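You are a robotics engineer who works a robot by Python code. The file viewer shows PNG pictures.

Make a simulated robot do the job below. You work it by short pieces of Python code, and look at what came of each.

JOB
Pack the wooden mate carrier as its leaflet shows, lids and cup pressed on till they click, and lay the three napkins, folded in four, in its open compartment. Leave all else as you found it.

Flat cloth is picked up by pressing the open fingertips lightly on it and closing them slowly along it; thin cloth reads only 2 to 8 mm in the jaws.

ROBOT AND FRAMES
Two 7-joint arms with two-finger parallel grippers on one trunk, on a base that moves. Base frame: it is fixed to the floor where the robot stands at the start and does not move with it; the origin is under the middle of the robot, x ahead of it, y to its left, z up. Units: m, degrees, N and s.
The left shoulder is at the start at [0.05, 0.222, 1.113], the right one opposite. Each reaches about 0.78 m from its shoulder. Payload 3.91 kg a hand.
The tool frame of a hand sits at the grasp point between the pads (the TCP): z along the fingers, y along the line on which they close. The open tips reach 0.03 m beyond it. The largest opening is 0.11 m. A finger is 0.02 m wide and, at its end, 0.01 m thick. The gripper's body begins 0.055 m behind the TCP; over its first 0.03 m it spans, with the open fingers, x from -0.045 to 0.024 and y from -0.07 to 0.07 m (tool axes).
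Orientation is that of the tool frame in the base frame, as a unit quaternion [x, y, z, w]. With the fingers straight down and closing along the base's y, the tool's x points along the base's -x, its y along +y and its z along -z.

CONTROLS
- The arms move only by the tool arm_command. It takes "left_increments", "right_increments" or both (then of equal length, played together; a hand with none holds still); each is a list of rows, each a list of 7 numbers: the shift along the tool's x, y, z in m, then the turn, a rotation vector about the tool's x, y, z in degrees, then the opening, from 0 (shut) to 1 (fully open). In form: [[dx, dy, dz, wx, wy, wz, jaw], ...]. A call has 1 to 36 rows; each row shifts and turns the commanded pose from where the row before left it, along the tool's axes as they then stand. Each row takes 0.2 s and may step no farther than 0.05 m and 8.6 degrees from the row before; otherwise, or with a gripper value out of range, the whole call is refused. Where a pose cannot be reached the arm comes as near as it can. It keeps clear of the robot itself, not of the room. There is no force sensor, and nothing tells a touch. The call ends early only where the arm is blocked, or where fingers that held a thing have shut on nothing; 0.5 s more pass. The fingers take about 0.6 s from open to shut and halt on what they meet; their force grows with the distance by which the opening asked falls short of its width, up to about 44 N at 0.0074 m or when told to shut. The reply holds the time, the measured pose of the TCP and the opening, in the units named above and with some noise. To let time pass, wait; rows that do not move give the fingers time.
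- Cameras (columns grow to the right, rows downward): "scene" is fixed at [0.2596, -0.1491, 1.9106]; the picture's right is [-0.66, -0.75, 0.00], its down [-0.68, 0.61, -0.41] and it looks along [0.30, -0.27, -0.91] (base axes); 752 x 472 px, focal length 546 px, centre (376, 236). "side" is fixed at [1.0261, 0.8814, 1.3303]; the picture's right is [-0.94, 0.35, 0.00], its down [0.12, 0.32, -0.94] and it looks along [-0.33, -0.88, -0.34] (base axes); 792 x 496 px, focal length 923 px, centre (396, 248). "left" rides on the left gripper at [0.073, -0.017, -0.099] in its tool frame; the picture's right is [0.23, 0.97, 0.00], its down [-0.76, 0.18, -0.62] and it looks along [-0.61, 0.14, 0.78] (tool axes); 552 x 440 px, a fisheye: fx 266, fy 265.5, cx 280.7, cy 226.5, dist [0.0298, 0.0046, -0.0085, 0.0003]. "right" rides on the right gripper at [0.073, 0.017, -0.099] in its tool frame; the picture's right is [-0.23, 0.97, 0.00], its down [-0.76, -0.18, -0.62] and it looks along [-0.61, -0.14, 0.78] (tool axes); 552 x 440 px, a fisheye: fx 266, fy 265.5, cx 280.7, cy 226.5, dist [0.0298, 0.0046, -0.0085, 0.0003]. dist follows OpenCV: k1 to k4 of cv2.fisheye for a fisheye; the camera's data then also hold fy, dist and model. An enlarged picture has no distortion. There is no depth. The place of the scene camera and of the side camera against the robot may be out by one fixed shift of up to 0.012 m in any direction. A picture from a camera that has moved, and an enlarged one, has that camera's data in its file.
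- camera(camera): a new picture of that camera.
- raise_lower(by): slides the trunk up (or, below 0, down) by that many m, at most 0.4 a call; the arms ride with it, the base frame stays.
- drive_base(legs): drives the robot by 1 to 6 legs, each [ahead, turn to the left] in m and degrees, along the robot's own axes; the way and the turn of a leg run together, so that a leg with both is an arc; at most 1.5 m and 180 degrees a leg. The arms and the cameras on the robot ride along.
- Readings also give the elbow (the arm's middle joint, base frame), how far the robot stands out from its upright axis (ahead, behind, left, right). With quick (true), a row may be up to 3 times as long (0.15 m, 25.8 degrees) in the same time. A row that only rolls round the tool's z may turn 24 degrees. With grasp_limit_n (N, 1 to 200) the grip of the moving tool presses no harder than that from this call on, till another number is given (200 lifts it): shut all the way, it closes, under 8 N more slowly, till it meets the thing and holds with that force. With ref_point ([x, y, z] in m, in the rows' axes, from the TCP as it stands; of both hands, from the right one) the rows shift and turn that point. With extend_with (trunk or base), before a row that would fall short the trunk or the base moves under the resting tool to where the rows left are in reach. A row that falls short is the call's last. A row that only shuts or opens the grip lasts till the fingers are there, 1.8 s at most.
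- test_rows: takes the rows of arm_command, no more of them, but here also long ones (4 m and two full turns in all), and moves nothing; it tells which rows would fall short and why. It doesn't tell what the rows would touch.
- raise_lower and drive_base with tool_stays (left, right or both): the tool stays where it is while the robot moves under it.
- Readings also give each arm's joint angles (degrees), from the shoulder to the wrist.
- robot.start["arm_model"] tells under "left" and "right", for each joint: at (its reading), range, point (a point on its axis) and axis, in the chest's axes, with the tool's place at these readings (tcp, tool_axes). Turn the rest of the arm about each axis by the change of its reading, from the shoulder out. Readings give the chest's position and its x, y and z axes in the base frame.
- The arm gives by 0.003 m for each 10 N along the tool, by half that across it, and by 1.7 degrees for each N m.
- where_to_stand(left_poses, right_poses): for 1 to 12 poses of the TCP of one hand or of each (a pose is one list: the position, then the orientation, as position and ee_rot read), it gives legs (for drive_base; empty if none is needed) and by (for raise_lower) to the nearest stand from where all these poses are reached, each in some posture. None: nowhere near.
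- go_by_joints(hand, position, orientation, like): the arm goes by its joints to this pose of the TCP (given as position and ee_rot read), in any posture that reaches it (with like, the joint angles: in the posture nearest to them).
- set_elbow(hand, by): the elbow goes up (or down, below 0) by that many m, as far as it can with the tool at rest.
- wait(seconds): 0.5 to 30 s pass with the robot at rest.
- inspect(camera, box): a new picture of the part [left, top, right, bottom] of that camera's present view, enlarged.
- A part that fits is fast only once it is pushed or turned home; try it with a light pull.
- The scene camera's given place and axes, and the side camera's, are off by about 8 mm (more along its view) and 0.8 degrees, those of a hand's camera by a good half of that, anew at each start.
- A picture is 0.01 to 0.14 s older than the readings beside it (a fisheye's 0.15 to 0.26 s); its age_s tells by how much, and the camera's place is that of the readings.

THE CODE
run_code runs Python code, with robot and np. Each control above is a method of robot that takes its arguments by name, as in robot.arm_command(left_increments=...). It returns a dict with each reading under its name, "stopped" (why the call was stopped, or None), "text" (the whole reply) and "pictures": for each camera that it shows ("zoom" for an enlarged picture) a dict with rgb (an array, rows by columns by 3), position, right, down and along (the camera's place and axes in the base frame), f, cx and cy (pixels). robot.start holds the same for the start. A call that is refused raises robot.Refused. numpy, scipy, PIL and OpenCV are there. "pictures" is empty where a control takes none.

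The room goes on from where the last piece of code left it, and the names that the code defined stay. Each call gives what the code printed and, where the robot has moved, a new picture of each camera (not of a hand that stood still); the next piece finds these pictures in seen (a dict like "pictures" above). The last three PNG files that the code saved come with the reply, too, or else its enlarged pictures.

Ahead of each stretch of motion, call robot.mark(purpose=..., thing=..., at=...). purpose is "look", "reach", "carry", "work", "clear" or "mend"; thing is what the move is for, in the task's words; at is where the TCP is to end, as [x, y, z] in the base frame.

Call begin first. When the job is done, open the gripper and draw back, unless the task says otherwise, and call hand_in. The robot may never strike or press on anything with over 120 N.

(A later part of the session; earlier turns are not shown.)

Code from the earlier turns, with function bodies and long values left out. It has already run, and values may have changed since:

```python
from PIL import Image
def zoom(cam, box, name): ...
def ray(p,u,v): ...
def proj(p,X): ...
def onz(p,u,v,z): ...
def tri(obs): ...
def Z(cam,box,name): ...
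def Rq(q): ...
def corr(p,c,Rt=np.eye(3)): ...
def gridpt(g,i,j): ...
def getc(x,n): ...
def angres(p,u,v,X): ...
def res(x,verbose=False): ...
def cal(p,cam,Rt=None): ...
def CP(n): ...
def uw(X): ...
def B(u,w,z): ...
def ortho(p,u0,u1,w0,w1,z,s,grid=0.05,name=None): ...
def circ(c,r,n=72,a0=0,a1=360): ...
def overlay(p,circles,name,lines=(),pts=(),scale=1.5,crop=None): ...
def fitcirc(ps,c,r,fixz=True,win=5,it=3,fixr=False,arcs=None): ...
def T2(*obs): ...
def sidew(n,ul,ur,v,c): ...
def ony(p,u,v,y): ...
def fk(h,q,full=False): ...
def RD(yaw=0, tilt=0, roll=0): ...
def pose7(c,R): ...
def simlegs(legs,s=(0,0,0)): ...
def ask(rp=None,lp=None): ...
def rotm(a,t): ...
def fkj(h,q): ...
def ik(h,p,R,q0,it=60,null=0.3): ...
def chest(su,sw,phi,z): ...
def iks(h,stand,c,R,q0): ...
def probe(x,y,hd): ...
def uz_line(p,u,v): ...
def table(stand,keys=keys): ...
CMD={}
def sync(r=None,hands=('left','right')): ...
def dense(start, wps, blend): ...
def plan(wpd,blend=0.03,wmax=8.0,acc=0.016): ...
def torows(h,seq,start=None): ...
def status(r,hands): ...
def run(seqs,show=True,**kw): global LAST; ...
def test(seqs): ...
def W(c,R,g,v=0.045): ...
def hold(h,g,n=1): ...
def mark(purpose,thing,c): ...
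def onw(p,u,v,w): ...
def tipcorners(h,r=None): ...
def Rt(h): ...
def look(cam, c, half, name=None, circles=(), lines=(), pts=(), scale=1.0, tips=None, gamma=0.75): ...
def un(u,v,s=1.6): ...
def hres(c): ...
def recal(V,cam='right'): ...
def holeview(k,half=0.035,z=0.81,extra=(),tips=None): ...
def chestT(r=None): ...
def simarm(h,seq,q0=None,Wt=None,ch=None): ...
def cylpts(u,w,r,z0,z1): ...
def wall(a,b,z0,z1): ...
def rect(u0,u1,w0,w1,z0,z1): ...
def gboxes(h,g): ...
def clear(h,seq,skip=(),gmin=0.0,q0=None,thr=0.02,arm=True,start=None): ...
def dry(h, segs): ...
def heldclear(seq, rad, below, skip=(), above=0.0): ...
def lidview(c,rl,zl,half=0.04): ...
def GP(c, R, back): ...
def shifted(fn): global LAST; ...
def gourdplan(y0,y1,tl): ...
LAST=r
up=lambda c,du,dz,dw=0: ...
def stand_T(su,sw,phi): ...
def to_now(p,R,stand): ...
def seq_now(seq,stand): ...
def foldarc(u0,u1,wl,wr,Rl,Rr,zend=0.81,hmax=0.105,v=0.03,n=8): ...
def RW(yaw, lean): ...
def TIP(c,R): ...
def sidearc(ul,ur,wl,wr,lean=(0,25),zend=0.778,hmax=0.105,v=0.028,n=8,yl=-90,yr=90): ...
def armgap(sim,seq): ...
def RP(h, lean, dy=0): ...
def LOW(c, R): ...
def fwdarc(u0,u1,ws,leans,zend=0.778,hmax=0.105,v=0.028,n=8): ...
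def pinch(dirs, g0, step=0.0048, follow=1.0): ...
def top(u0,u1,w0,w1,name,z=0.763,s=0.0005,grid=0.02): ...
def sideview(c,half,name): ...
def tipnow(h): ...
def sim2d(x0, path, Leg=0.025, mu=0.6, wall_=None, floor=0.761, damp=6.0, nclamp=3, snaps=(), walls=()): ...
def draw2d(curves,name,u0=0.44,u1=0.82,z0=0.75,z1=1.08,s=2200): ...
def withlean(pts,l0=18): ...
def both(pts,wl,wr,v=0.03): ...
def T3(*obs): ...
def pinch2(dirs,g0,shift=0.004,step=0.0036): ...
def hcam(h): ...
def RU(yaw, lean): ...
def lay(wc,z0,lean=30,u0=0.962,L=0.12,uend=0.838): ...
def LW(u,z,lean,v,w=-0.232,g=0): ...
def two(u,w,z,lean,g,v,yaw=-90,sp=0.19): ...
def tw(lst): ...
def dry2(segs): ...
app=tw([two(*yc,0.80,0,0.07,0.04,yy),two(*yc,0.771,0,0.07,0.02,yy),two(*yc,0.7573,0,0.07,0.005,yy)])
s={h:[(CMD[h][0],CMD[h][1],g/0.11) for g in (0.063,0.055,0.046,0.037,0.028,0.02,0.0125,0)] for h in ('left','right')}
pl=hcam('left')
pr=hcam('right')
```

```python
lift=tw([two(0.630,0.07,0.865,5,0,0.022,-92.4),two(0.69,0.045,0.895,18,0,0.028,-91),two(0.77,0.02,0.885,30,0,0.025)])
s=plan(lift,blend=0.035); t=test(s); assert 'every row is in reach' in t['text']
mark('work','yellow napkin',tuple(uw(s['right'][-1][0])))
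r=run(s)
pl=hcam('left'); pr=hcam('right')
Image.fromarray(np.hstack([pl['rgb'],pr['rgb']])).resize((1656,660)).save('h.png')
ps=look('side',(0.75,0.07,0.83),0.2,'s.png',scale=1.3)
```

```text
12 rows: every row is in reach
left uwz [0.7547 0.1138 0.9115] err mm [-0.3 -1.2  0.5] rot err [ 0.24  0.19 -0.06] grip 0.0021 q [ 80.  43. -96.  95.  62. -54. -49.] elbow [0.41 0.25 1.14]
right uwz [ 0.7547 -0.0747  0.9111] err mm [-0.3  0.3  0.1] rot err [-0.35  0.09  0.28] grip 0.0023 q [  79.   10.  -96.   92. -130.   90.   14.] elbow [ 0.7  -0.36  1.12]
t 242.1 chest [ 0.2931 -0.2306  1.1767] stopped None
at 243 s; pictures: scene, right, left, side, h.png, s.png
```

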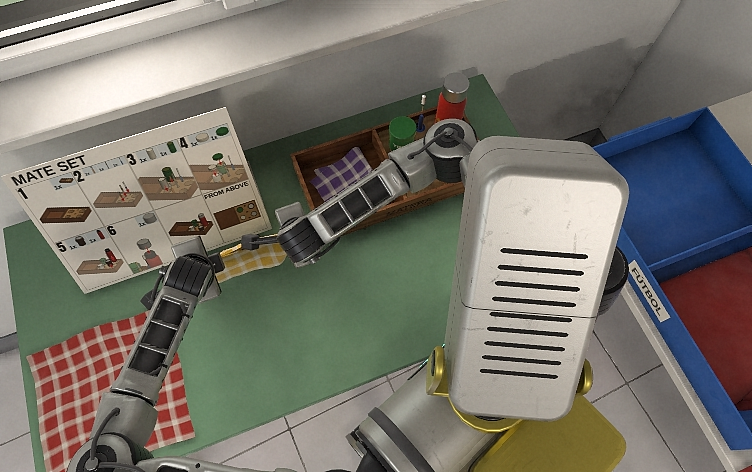

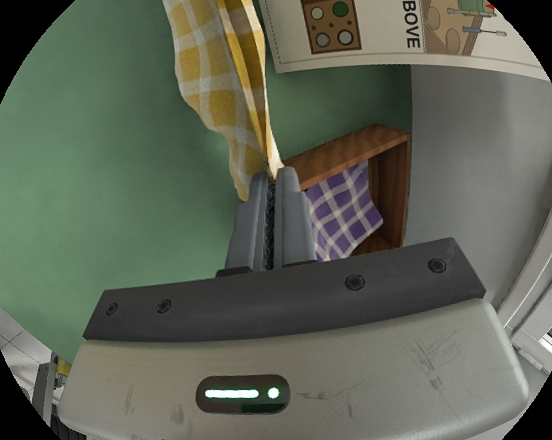

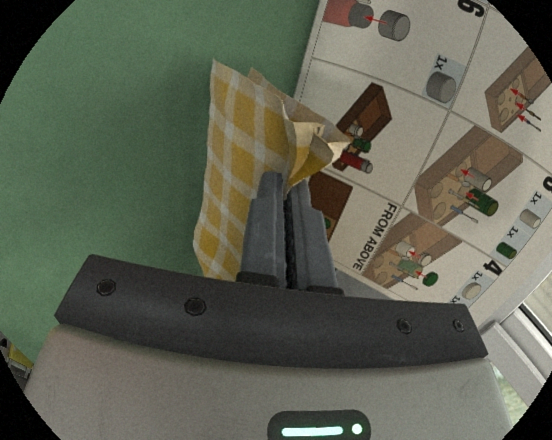

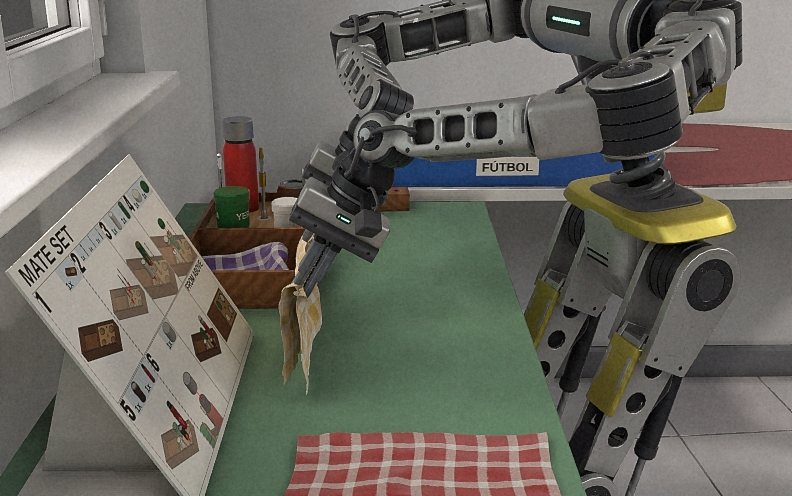

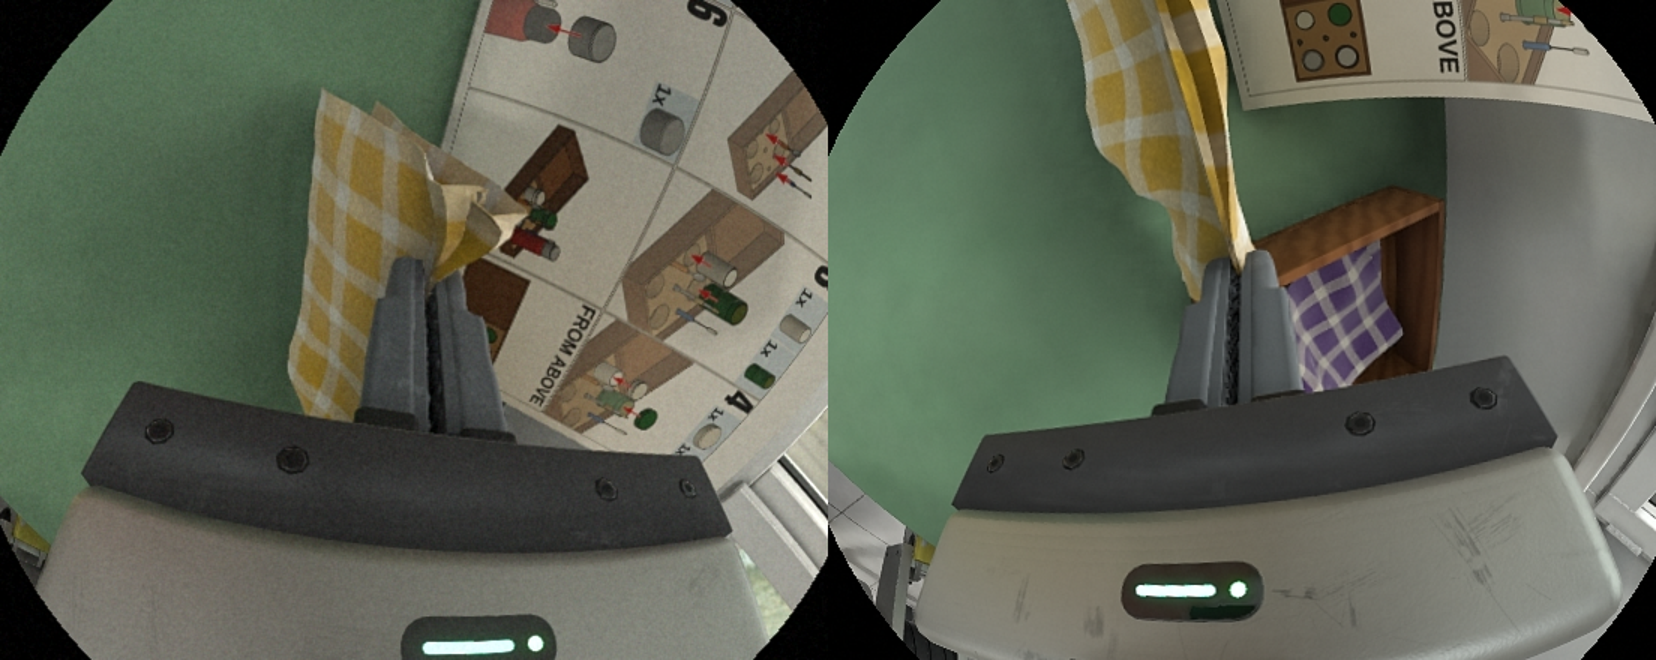

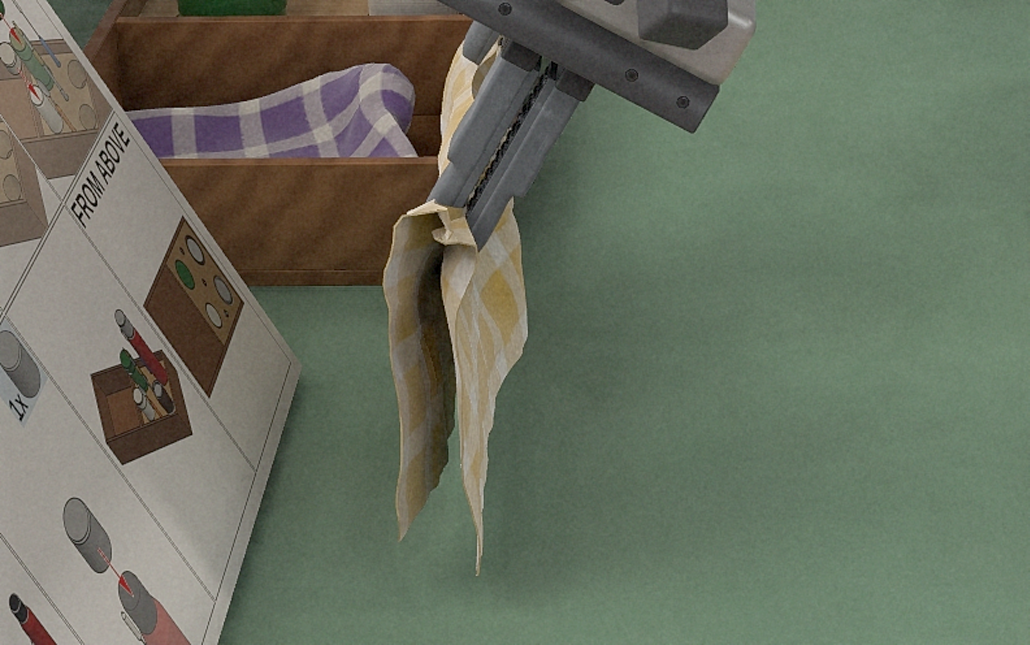

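```python
drag=tw([two(0.73,0.02,0.865,32,0,0.018),two(0.675,0.02,0.838,34,0,0.02),two(0.628,0.02,0.803,34,0,0.02),two(0.598,0.02,0.772,34,0,0.012)])
s=plan(drag,blend=0.03); t=test(s); assert 'every row is in reach' in t['text']
mark('work','yellow napkin',tuple(uw(s['right'][-1][0])))
r=run(s)
pl=hcam('left'); pr=hcam('right')
Image.fromarray(np.hstack([pl['rgb'],pr['rgb']])).resize((1656,660)).save('h.png')
ps=look('side',(0.64,0.07,0.79),0.16,'s.png',scale=1.3)
top(0.48,0.80,-0.18,0.24,'t.png')
```

```text
14 rows: every row is in reach
left uwz [0.5804 0.1145 0.7973] err mm [-0.9 -0.5  0.4] rot err [ 0.01 -0.04  0.01] grip 0.0021 q [  56.   65. -101.  120.   19.  -43.  -23.] elbow [0.28 0.28 1.09]
right uwz [ 0.5803 -0.0747  0.7977] err mm [-0.9  0.3  0.8] rot err [-0.08  0.03 -0.02] grip 0.0023 q [  66.   -6. -116.   97. -142.   97.   46.] elbow [ 0.65 -0.28  1.05]
t 246.6 chest [ 0.2931 -0.2305  1.1768] stopped None
at 247 s; pictures: scene, right, left, side, h.png, s.png, t.png
```

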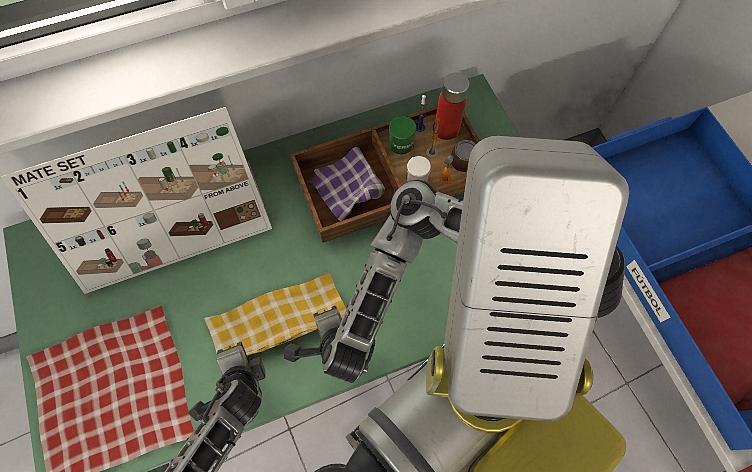

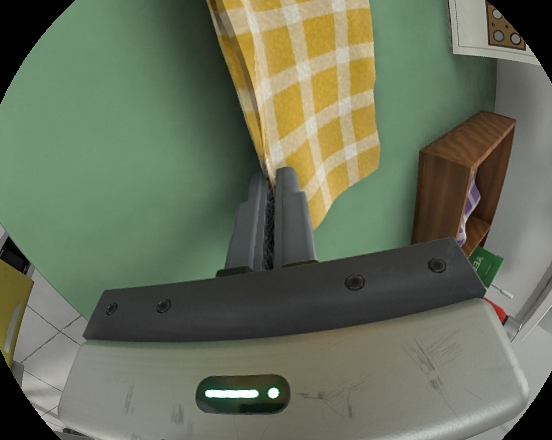

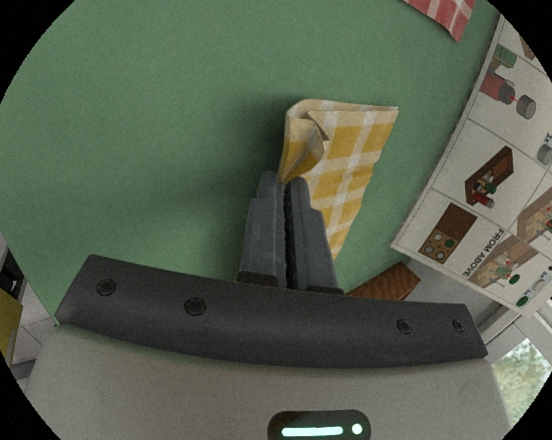

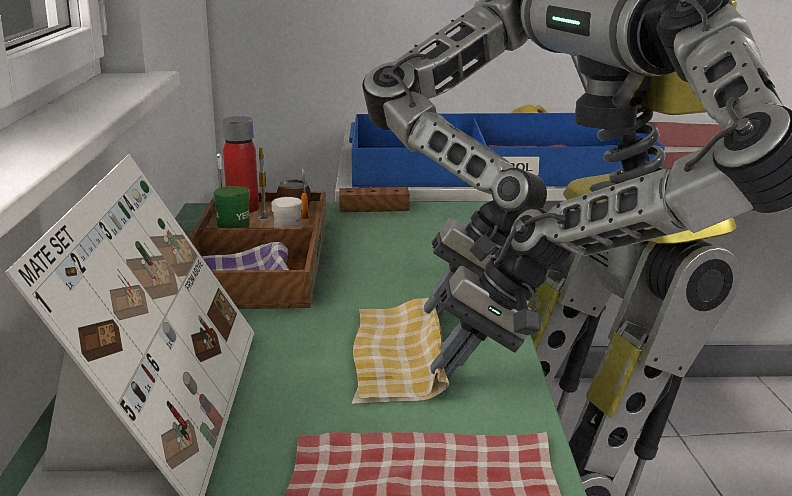

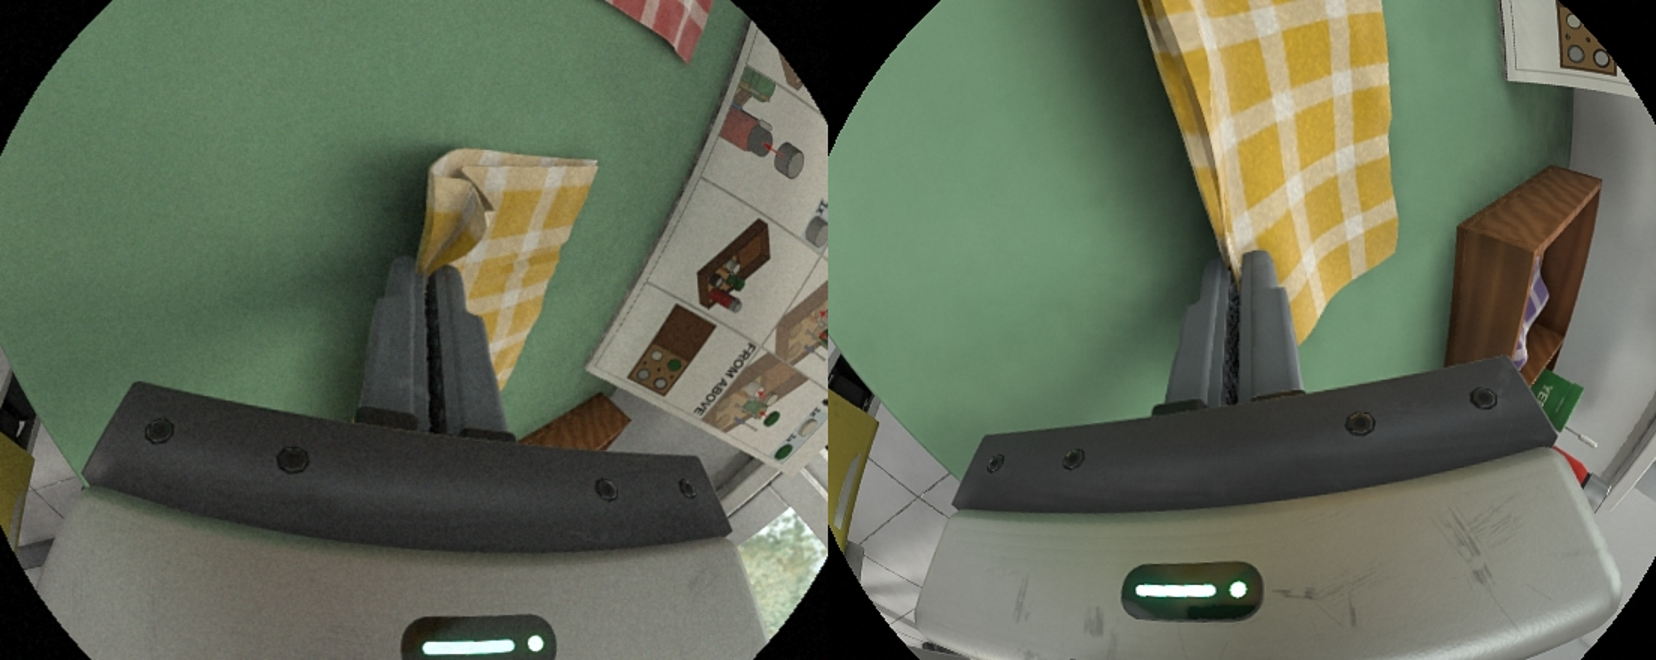

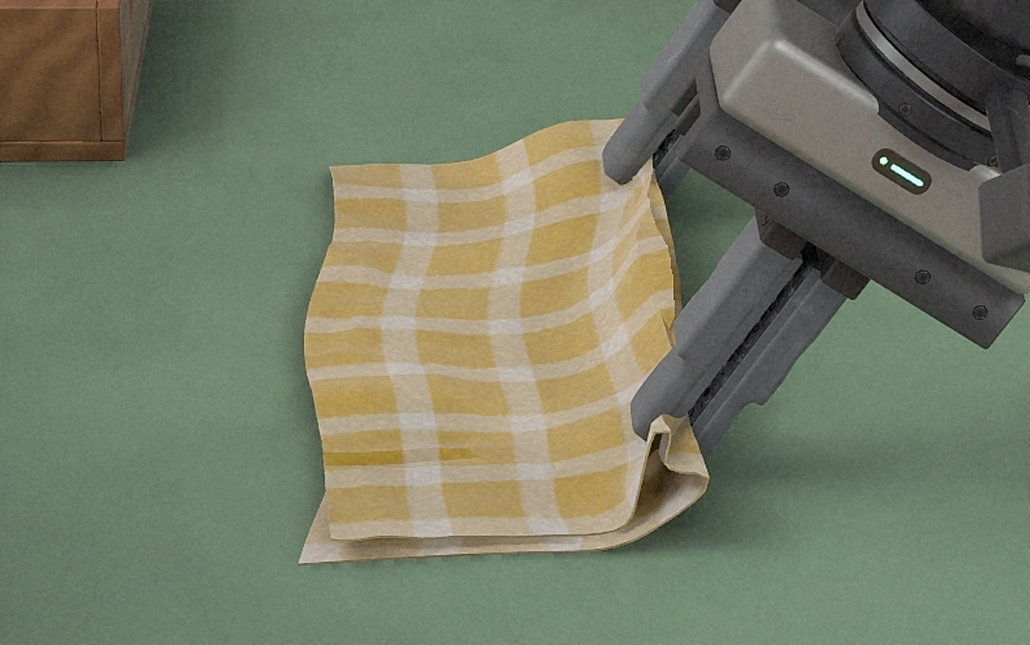

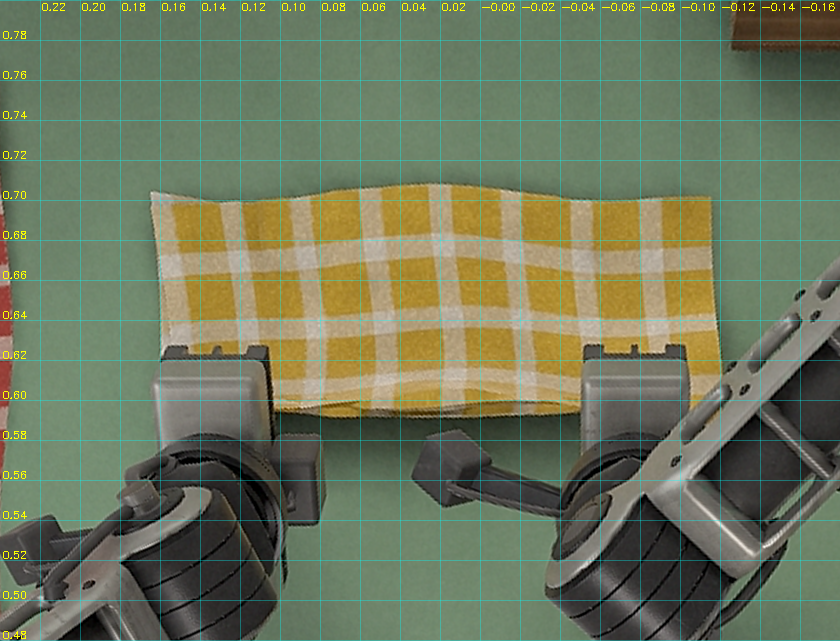

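```python
s=plan(tw([two(0.591,0.02,0.778,34,0.016,0.008),two(0.579,0.02,0.788,32,0.04,0.012),two(0.572,0.02,0.83,24,0.05,0.025)]),blend=0.008)
t=test(s); assert 'every row is in reach' in t['text']
mark('clear','yellow napkin',tuple(uw(s['right'][-1][0])))
r=run(s)
pl=hcam('left'); pr=hcam('right')
Image.fromarray(np.hstack([pl['rgb'],pr['rgb']])).resize((1656,660)).save('h.png')
ps=look('side',(0.64,0.07,0.79),0.16,'s.png',scale=1.3)
top(0.48,0.80,-0.18,0.24,'t.png')
```

```text
6 rows: every row is in reach
left uwz [0.5594 0.1144 0.8581] err mm [-0.4 -0.6  0.7] rot err [ 0.06  0.07 -0.05] grip 0.0511 q [  70.   70. -102.  129.   44.  -56.  -37.] elbow [0.28 0.29 1.13]
right uwz [ 0.5592 -0.0753  0.8577] err mm [-0.6 -0.3  0.3] rot err [ 0.21 -0.07  0.14] grip 0.0484 q [  70.   -3. -105.  107. -131.  100.   43.] elbow [ 0.66 -0.3   1.07]
t 248.4 chest [ 0.2931 -0.2305  1.177 ] stopped None
at 248 s; pictures: scene, right, left, side, h.png, s.png, t.png
```

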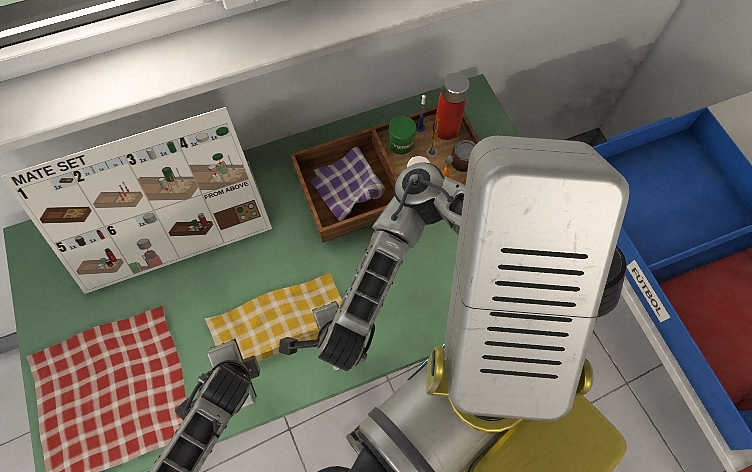

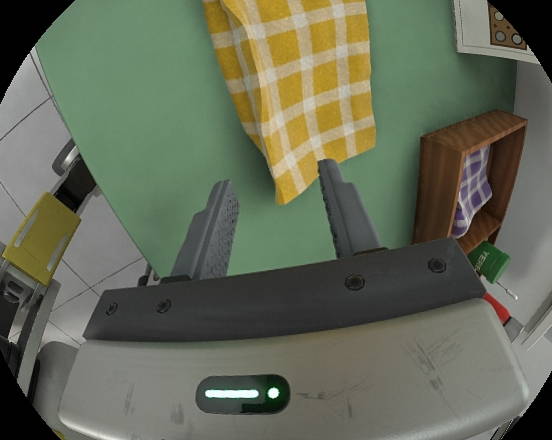

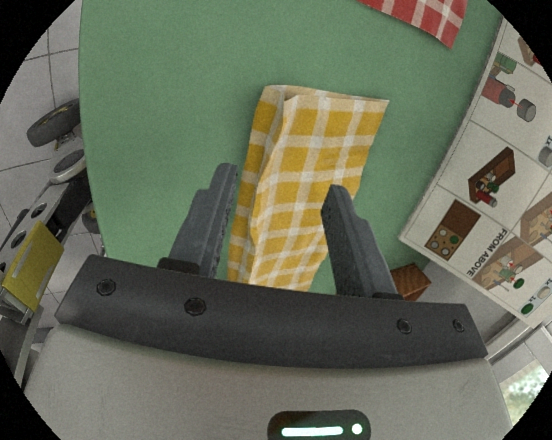

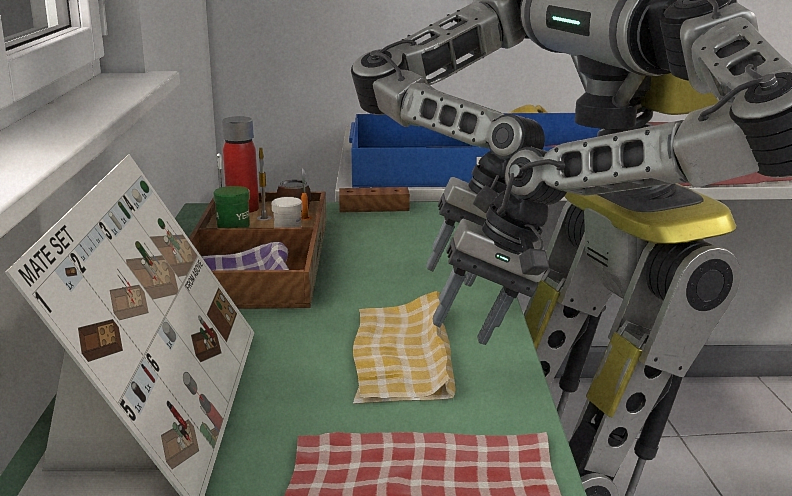

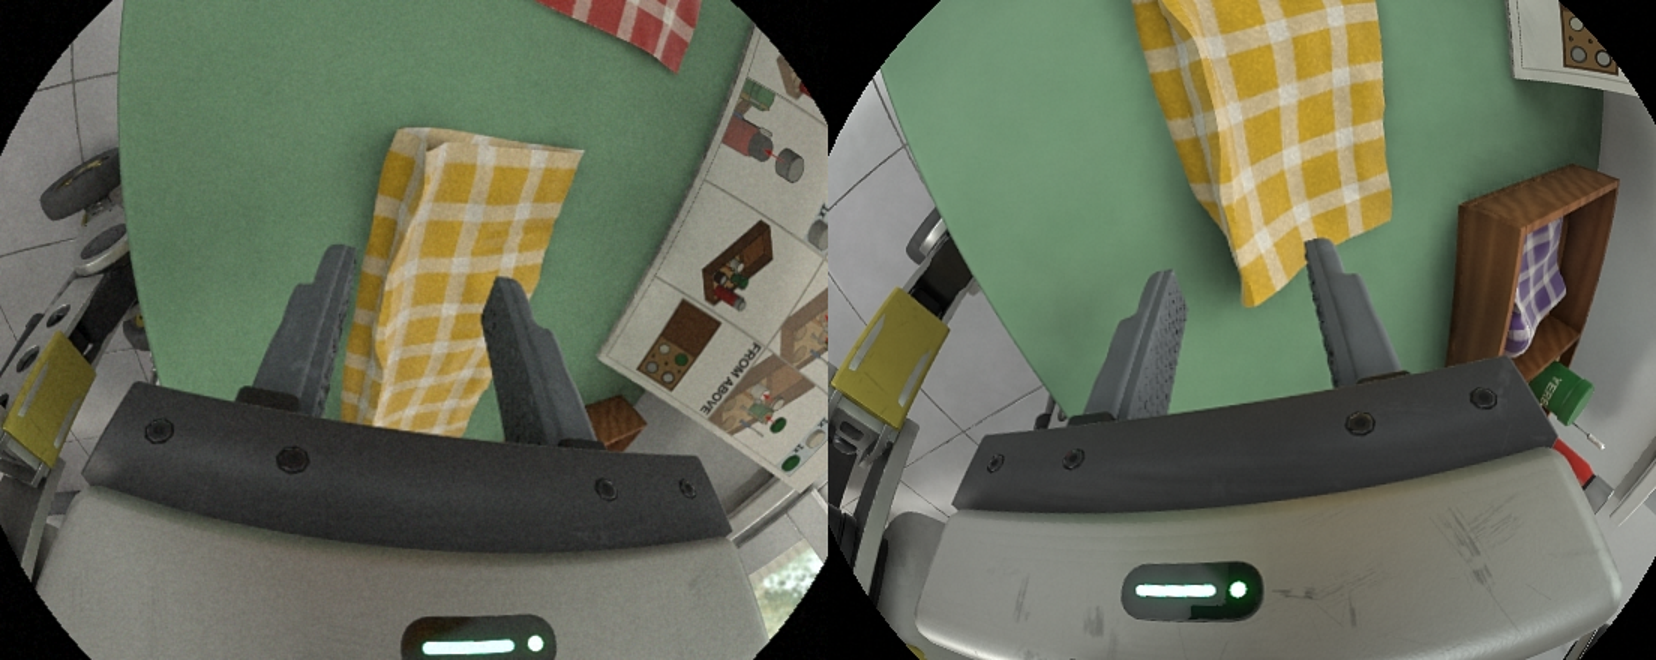

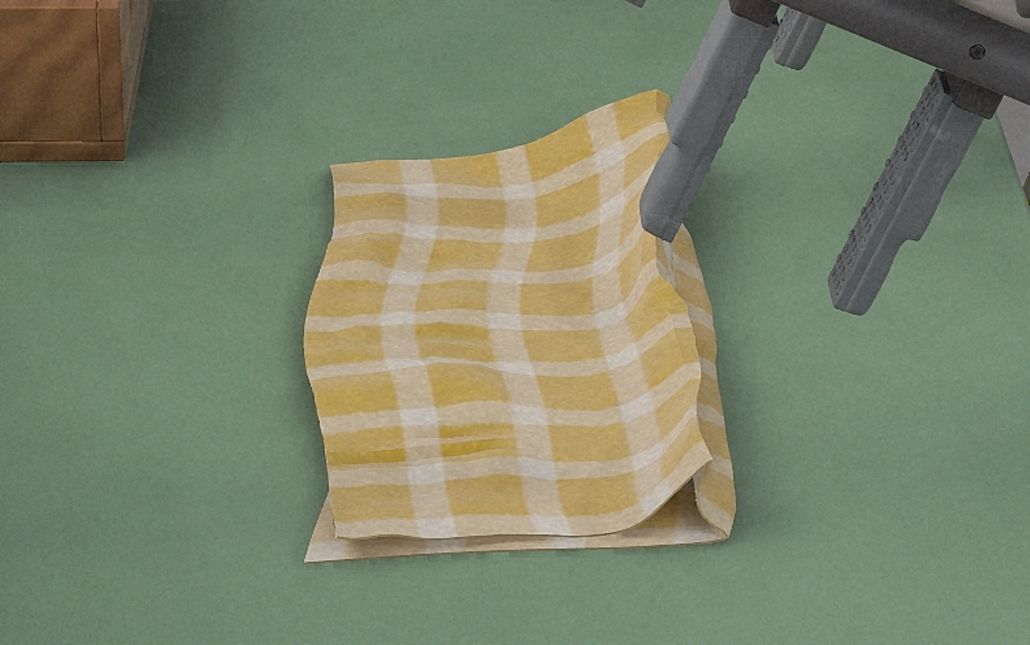

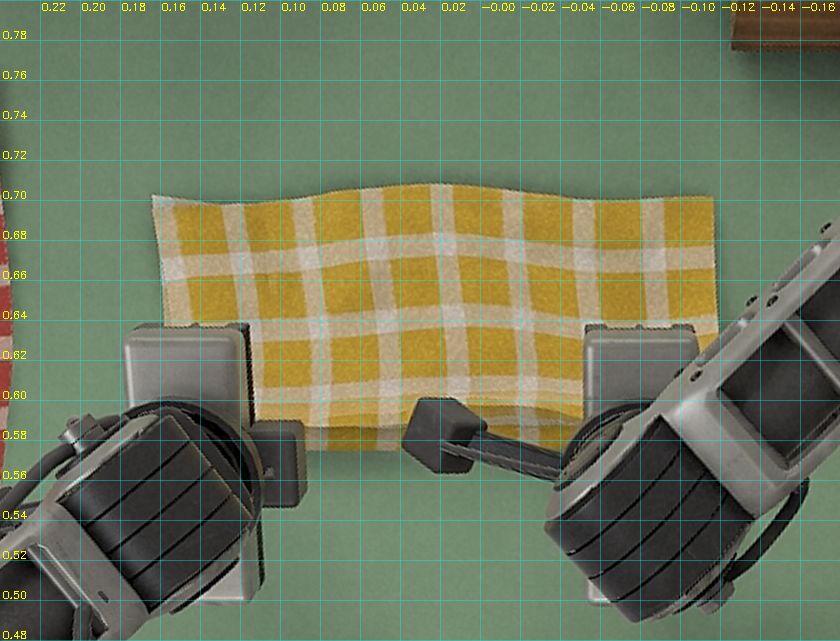

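```python
Rp=RD(2); cP=np.array([0.643,0.020,0.7578])
Rm=RU(315,-12)
wr=[W(TIP((0.61,-0.02,0.835),Rm),Rm,0.065,0.04),W(TIP(cP+[0,0,0.04],Rp),Rp,0.076,0.035),W(TIP(cP+[0,0,0.013],Rp),Rp,0.076,0.02),W(TIP(cP,Rp),Rp,0.076,0.005)]
RLm=RU(-90,-12); RLe=RU(-90,-5)
wl=[W(TIP((0.56,0.19,0.855),RLm),RLm,0.06,0.04),W(TIP((0.555,0.225,0.865),RLe),RLe,0.07,0.04),W(TIP((0.555,0.228,0.866),RLe),RLe,0.07,0.04),W(TIP((0.555,0.229,0.866),RLe),RLe,0.07,0.04)]
o=dry2([('app',{'left':wl,'right':wr},0.02)])
t=test(o)
# dry-run of the carry as well
sv=CMD['right']; q=simarm('right',o['right'])[-1][0]; CMD['right']=[B(*TIP(cP,Rp)),Rp,0]
def PW(u,w,z,yaw,lean,v,g=0):
    R=RU(yaw,-lean); return W(TIP((u,w,z),R),R,g,v)
carry=[PW(0.648,0.015,0.90,358,2,0.025),PW(0.73,-0.12,0.965,315,16,0.035),PW(0.85,-0.222,0.97,280,28,0.035),PW(0.97,-0.23,0.96,270,40,0.03),PW(1.04,-0.23,0.945,270,50,0.025)]
svq=LAST['right_joint angles']; LAST['right_joint angles']=list(q)
o2=dry('right',[('carry',carry,0.05,(),0)]); LAST['right_joint angles']=svq; CMD['right']=sv
test({'right':o['right']+o2[0]['right'],'left':o['left']+[o['left'][-1]]*len(o2[0]['right'])})
```

```text
app 19
  gap 0.191
  clear: {}
  arm: {} elbow z min 1.13 end [0.26 0.29 1.16] q [ 82.  74. -98. 110.  81. -71. -72.] margins [ 88.  72.  45.  15.  83.  44. 100.] maxerr 0.0000
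  clear: {}
  arm: {} elbow z min 1.07 end [ 0.64 -0.25  1.07] q [  70.  -13. -104.   56. -102.   72.  -89.] margins [93. 10. 42. 38. 34. 16. 83.] maxerr 0.0000
19 rows: every row is in reach
carry 25
  clear: {}
  arm: {} elbow z min 1.08 end [ 0.71 -0.46  1.15] q [  84.   31.  -99.   70. -141.   59.  -11.] margins [76. 11. 44. 38. 23. 26. 84.] maxerr 0.0000
44 rows: every row is in reach
at 248 s; pictures: scene, side
```

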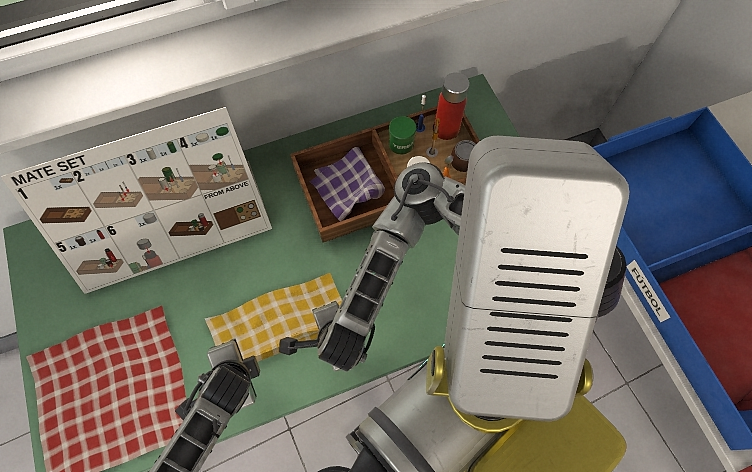

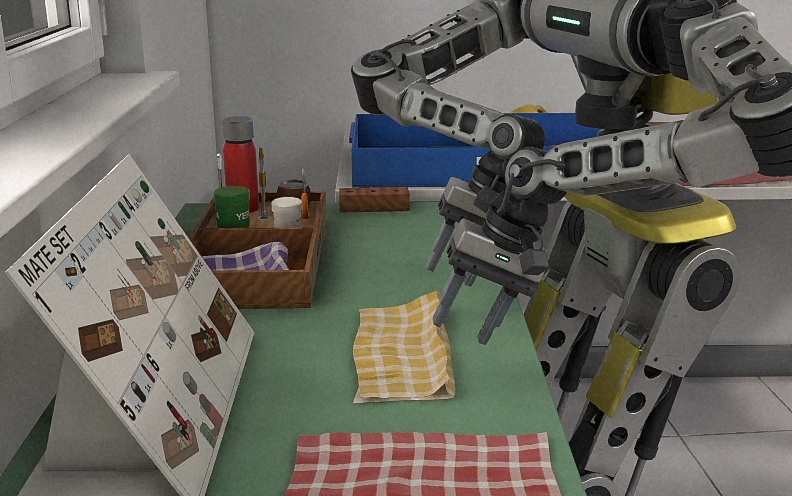

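```python
import itertools
def handgap(s):
    m=9
    for (pl_,Rl_,jl),(pr_,Rr_,jr) in zip(s['left'],s['right']):
        P=np.vstack([np.array(list(itertools.product(*[np.linspace(l[k],u[k],4) for k in range(3)]))) for n,l,u in gboxes('right',jr*0.11)])@Rr_.T+pr_
        L=(P-pl_)@Rl_
        for n,l,u in gboxes('left',jl*0.11): m=min(m,np.linalg.norm(np.maximum(np.maximum(l-L,L-u),0),axis=1).min())
    return m
s=plan({'left':wl,'right':wr},blend=0.02); g=handgap(s); print('hand gap',g); assert g>0.025
mark('reach','yellow napkin',TIP(cP,Rp))
r=run(s)
pl=hcam('left'); pr=hcam('right')
Image.fromarray(np.hstack([pl['rgb'],pr['rgb']])).resize((1656,660)).save('h.png')
top(0.48,0.80,-0.18,0.24,'t.png')
```

```text
hand gap 0.03948573397398433
left uwz [0.5519 0.2276 0.8969] err mm [-0.5 -1.4  1. ] rot err [ 0.22 -0.06 -0.21] grip 0.0701 q [ 80.  74. -96. 110.  80. -71. -72.] elbow [0.26 0.29 1.16]
right uwz [0.6427 0.0199 0.7914] err mm [-0.3 -0.1  3.6] rot err [ 0.04 -0.23  0.25] grip 0.0744 q [  70.  -13. -104.   56. -101.   72.  -89.] elbow [ 0.64 -0.25  1.08]
t 252.5 chest [ 0.2926 -0.2311  1.1772] stopped None
at 252 s; pictures: scene, right, left, side, h.png, t.png
```

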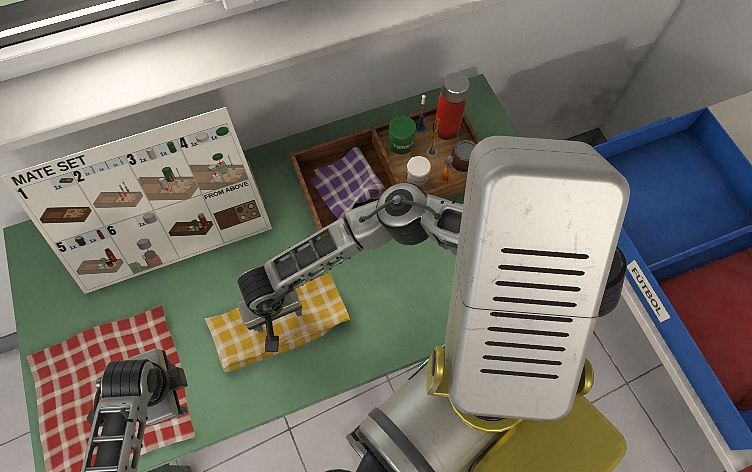

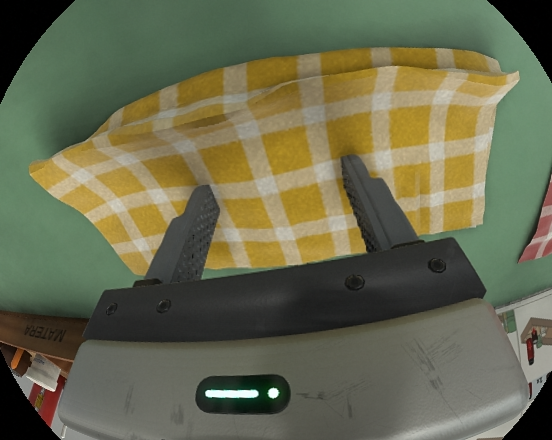

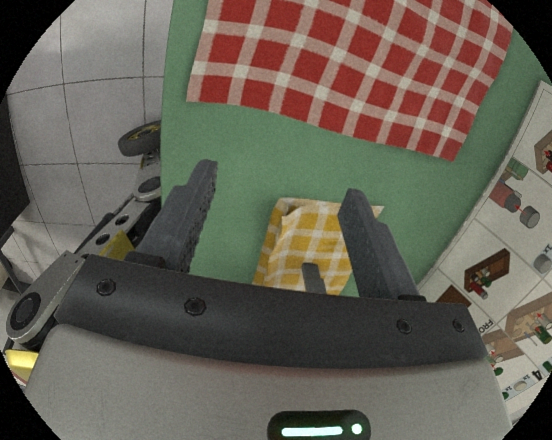

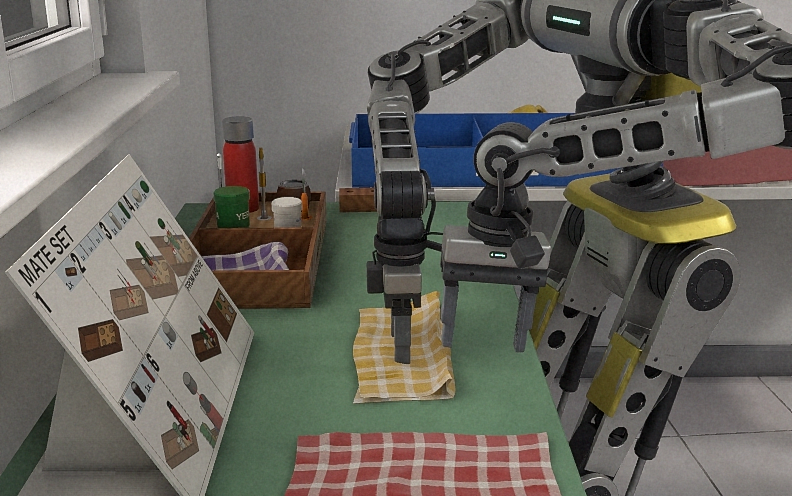

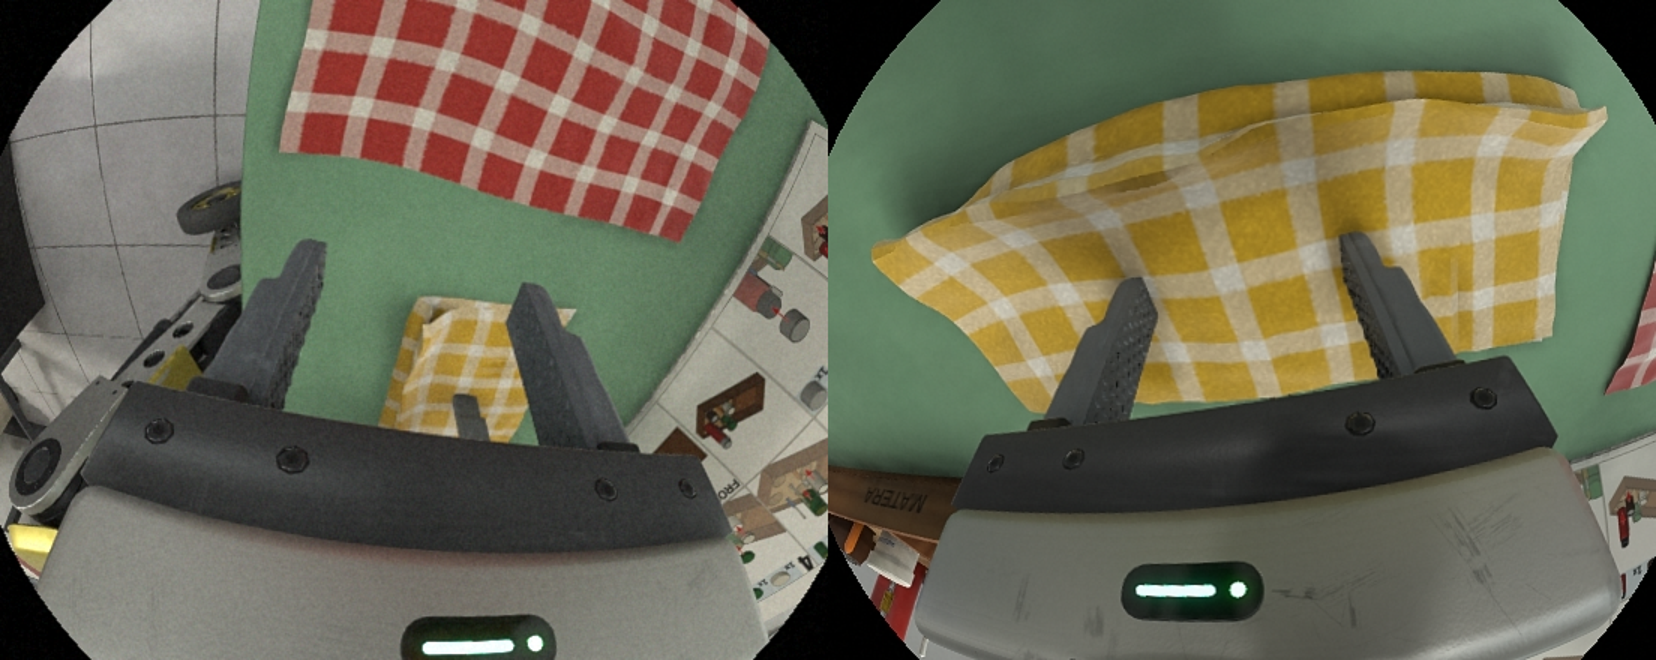

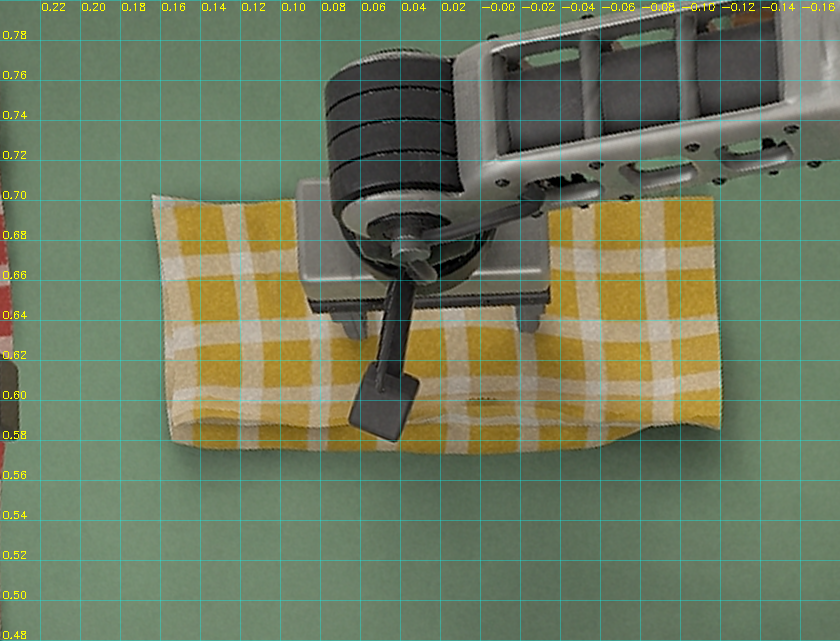

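```python
mark('work','yellow napkin',TIP(cP,Rp))
p,R,_=CMD['right']
s={'right':[(p-np.array([0,0,0.0003]),R,g/0.11) for g in (0.069,0.061,0.053,0.045,0.037,0.029,0.021,0.0125,0)]}
r=run(s)
sideview((0.64,0.02,0.79),0.15,'s.png')
pl=hcam('left'); pr=hcam('right')
Image.fromarray(np.hstack([pl['rgb'],pr['rgb']])).resize((1656,660)).save('h.png')
top(0.48,0.80,-0.18,0.24,'t.png')
```

```text
right uwz [0.6426 0.0207 0.7914] err mm [-0.4  0.7  3.9] rot err [0.2  0.16 0.36] grip 0.0039 q [  70.  -13. -104.   56. -101.   72.  -89.] elbow [ 0.64 -0.25  1.08]
t 259.4 chest [ 0.2926 -0.2309  1.1771] stopped None
at 259 s; pictures: scene, right, side, s.png, h.png, t.png
```

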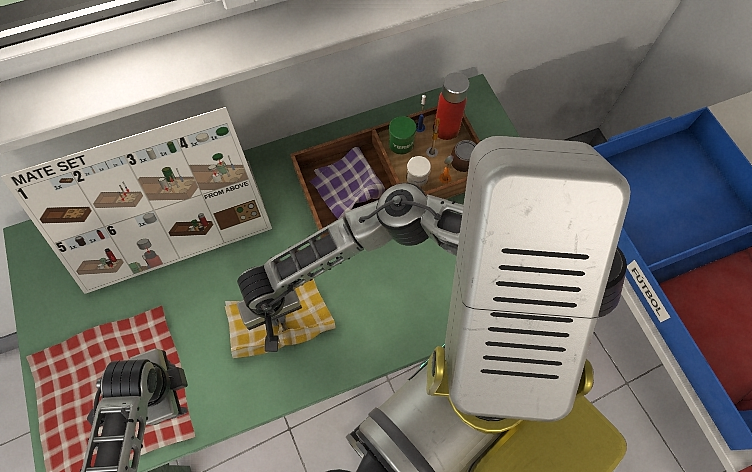

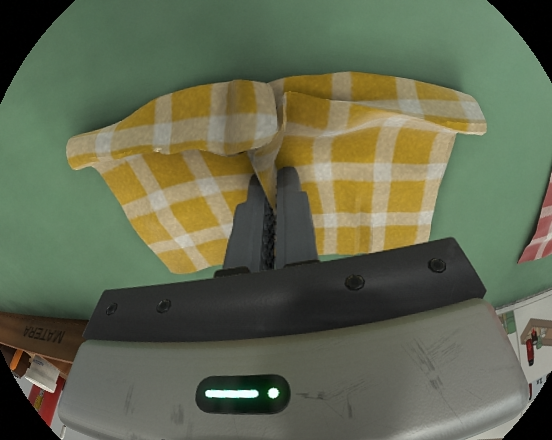

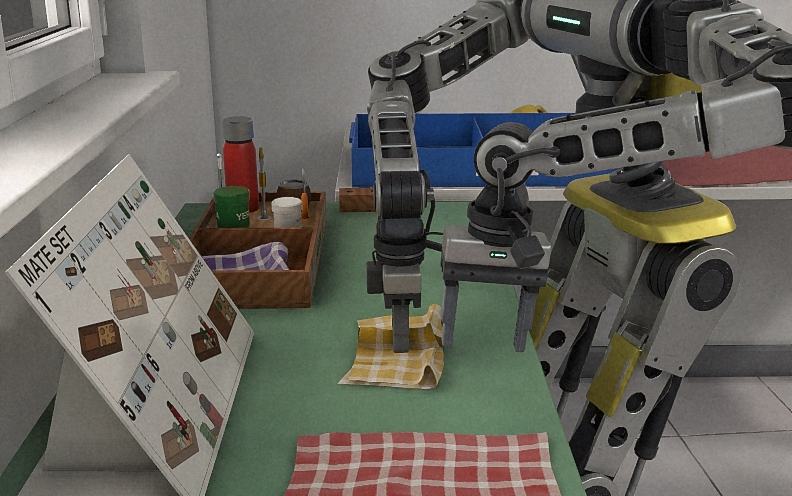

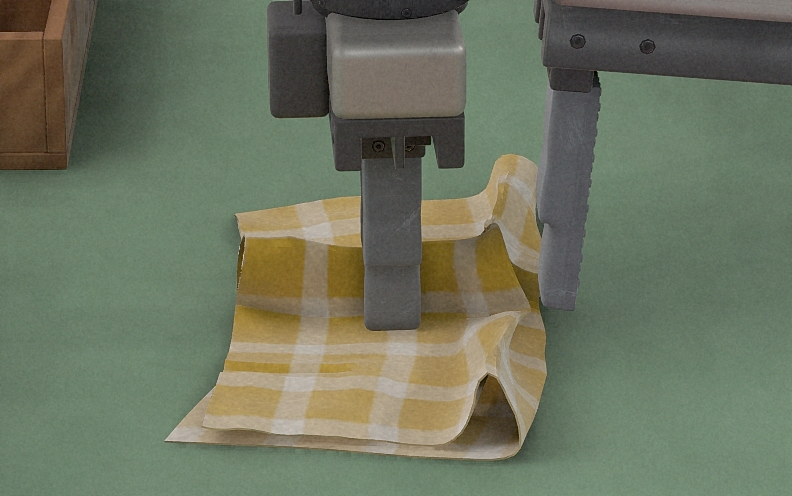

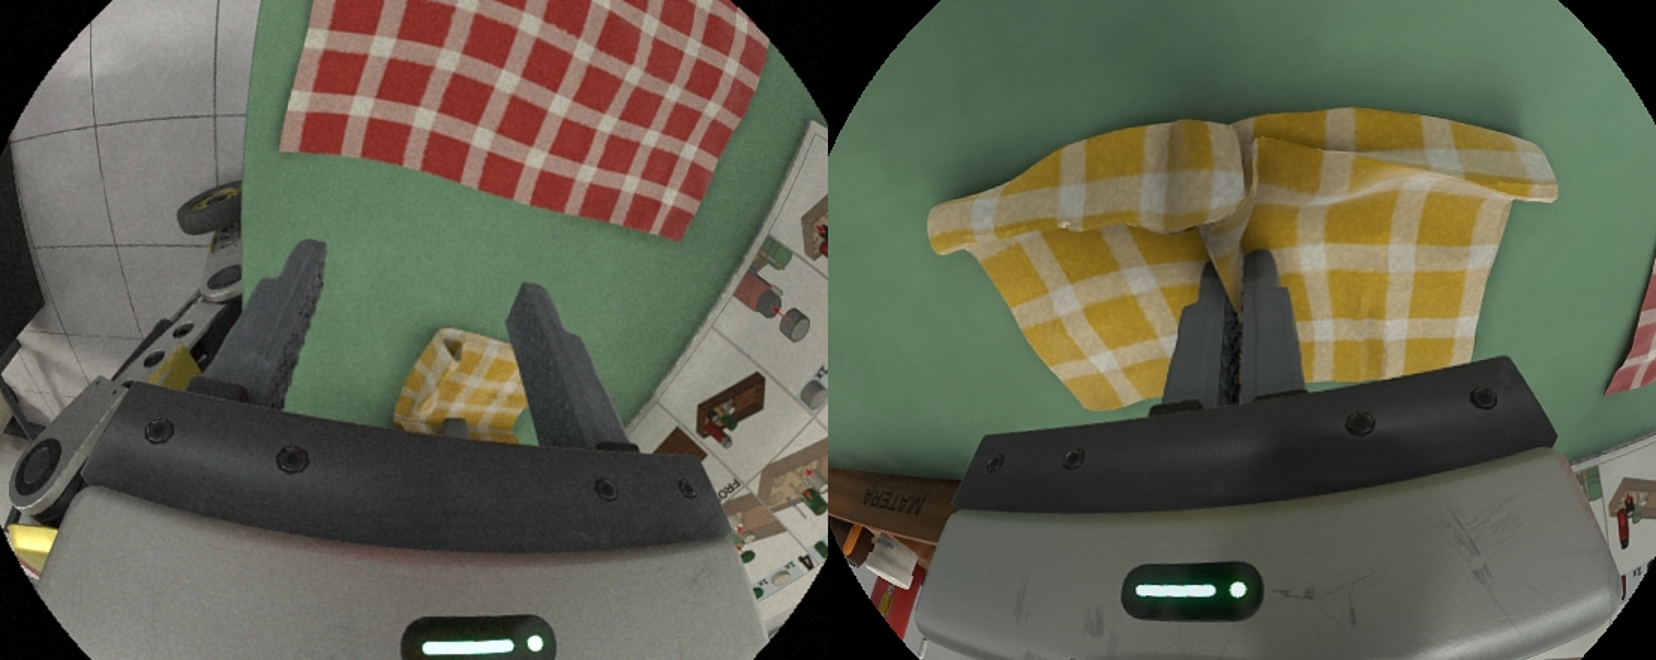

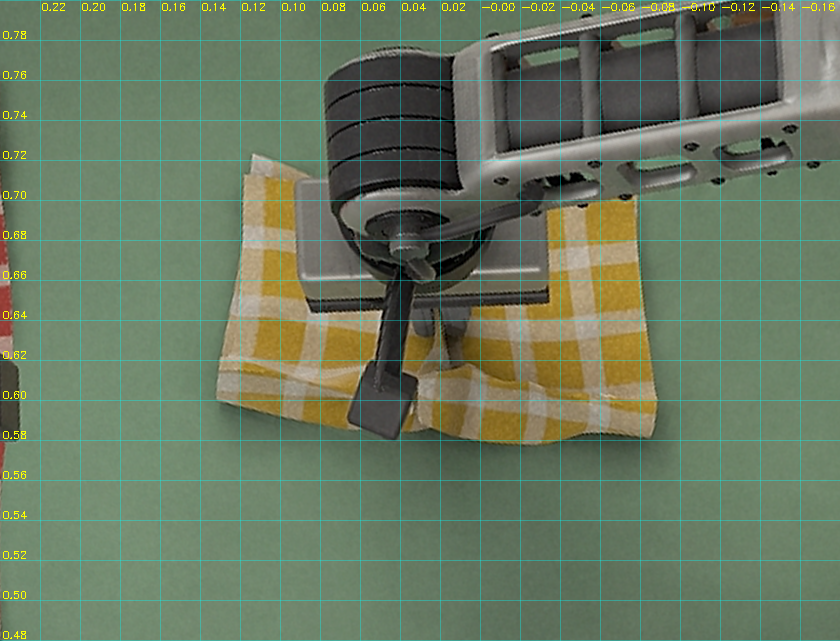

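```python
carry=[PW(0.646,0.018,0.885,359,1,0.022),PW(0.70,-0.09,0.955,322,14,0.032),PW(0.79,-0.20,0.965,285,24,0.03),PW(0.85,-0.228,0.962,272,28,0.025)]
s=plan({'right':carry},blend=0.045); clear('right',s['right']); t=test(s); assert 'every row is in reach' in t['text']
mark('carry','yellow napkin',TIP((0.845,-0.23,0.805),RU(270,-28)))
r=run(s)
ps=look('side',(0.86,-0.23,0.88),0.18,'s.png',scale=1.3)
pc=look('scene',(0.86,-0.23,0.87),0.18,'t.png',scale=1.3)
pr=hcam('right'); Image.fromarray(pr['rgb']).resize((1104,880)).save('h.png')
```

```text
clear: {}
  arm: {} elbow z min 1.08 end [ 0.7  -0.51  1.18] q [  92.   41.  -96.  106. -118.   83.   -4.] margins [76. 11. 43. 33. 46. 26. 84.] maxerr 0.0000
20 rows: every row is in reach
right uwz [ 0.836  -0.2281  0.9884] err mm [ 0.1 -0.1 -0.1] rot err [-0.21 -0.01  0.1 ] grip 0.0036 q [  92.   41.  -96.  106. -118.   83.   -5.] elbow [ 0.7  -0.51  1.18]
t 263.8 chest [ 0.2931 -0.2306  1.177 ] stopped None
at 264 s; pictures: scene, right, side, s.png, t.png, h.png
```

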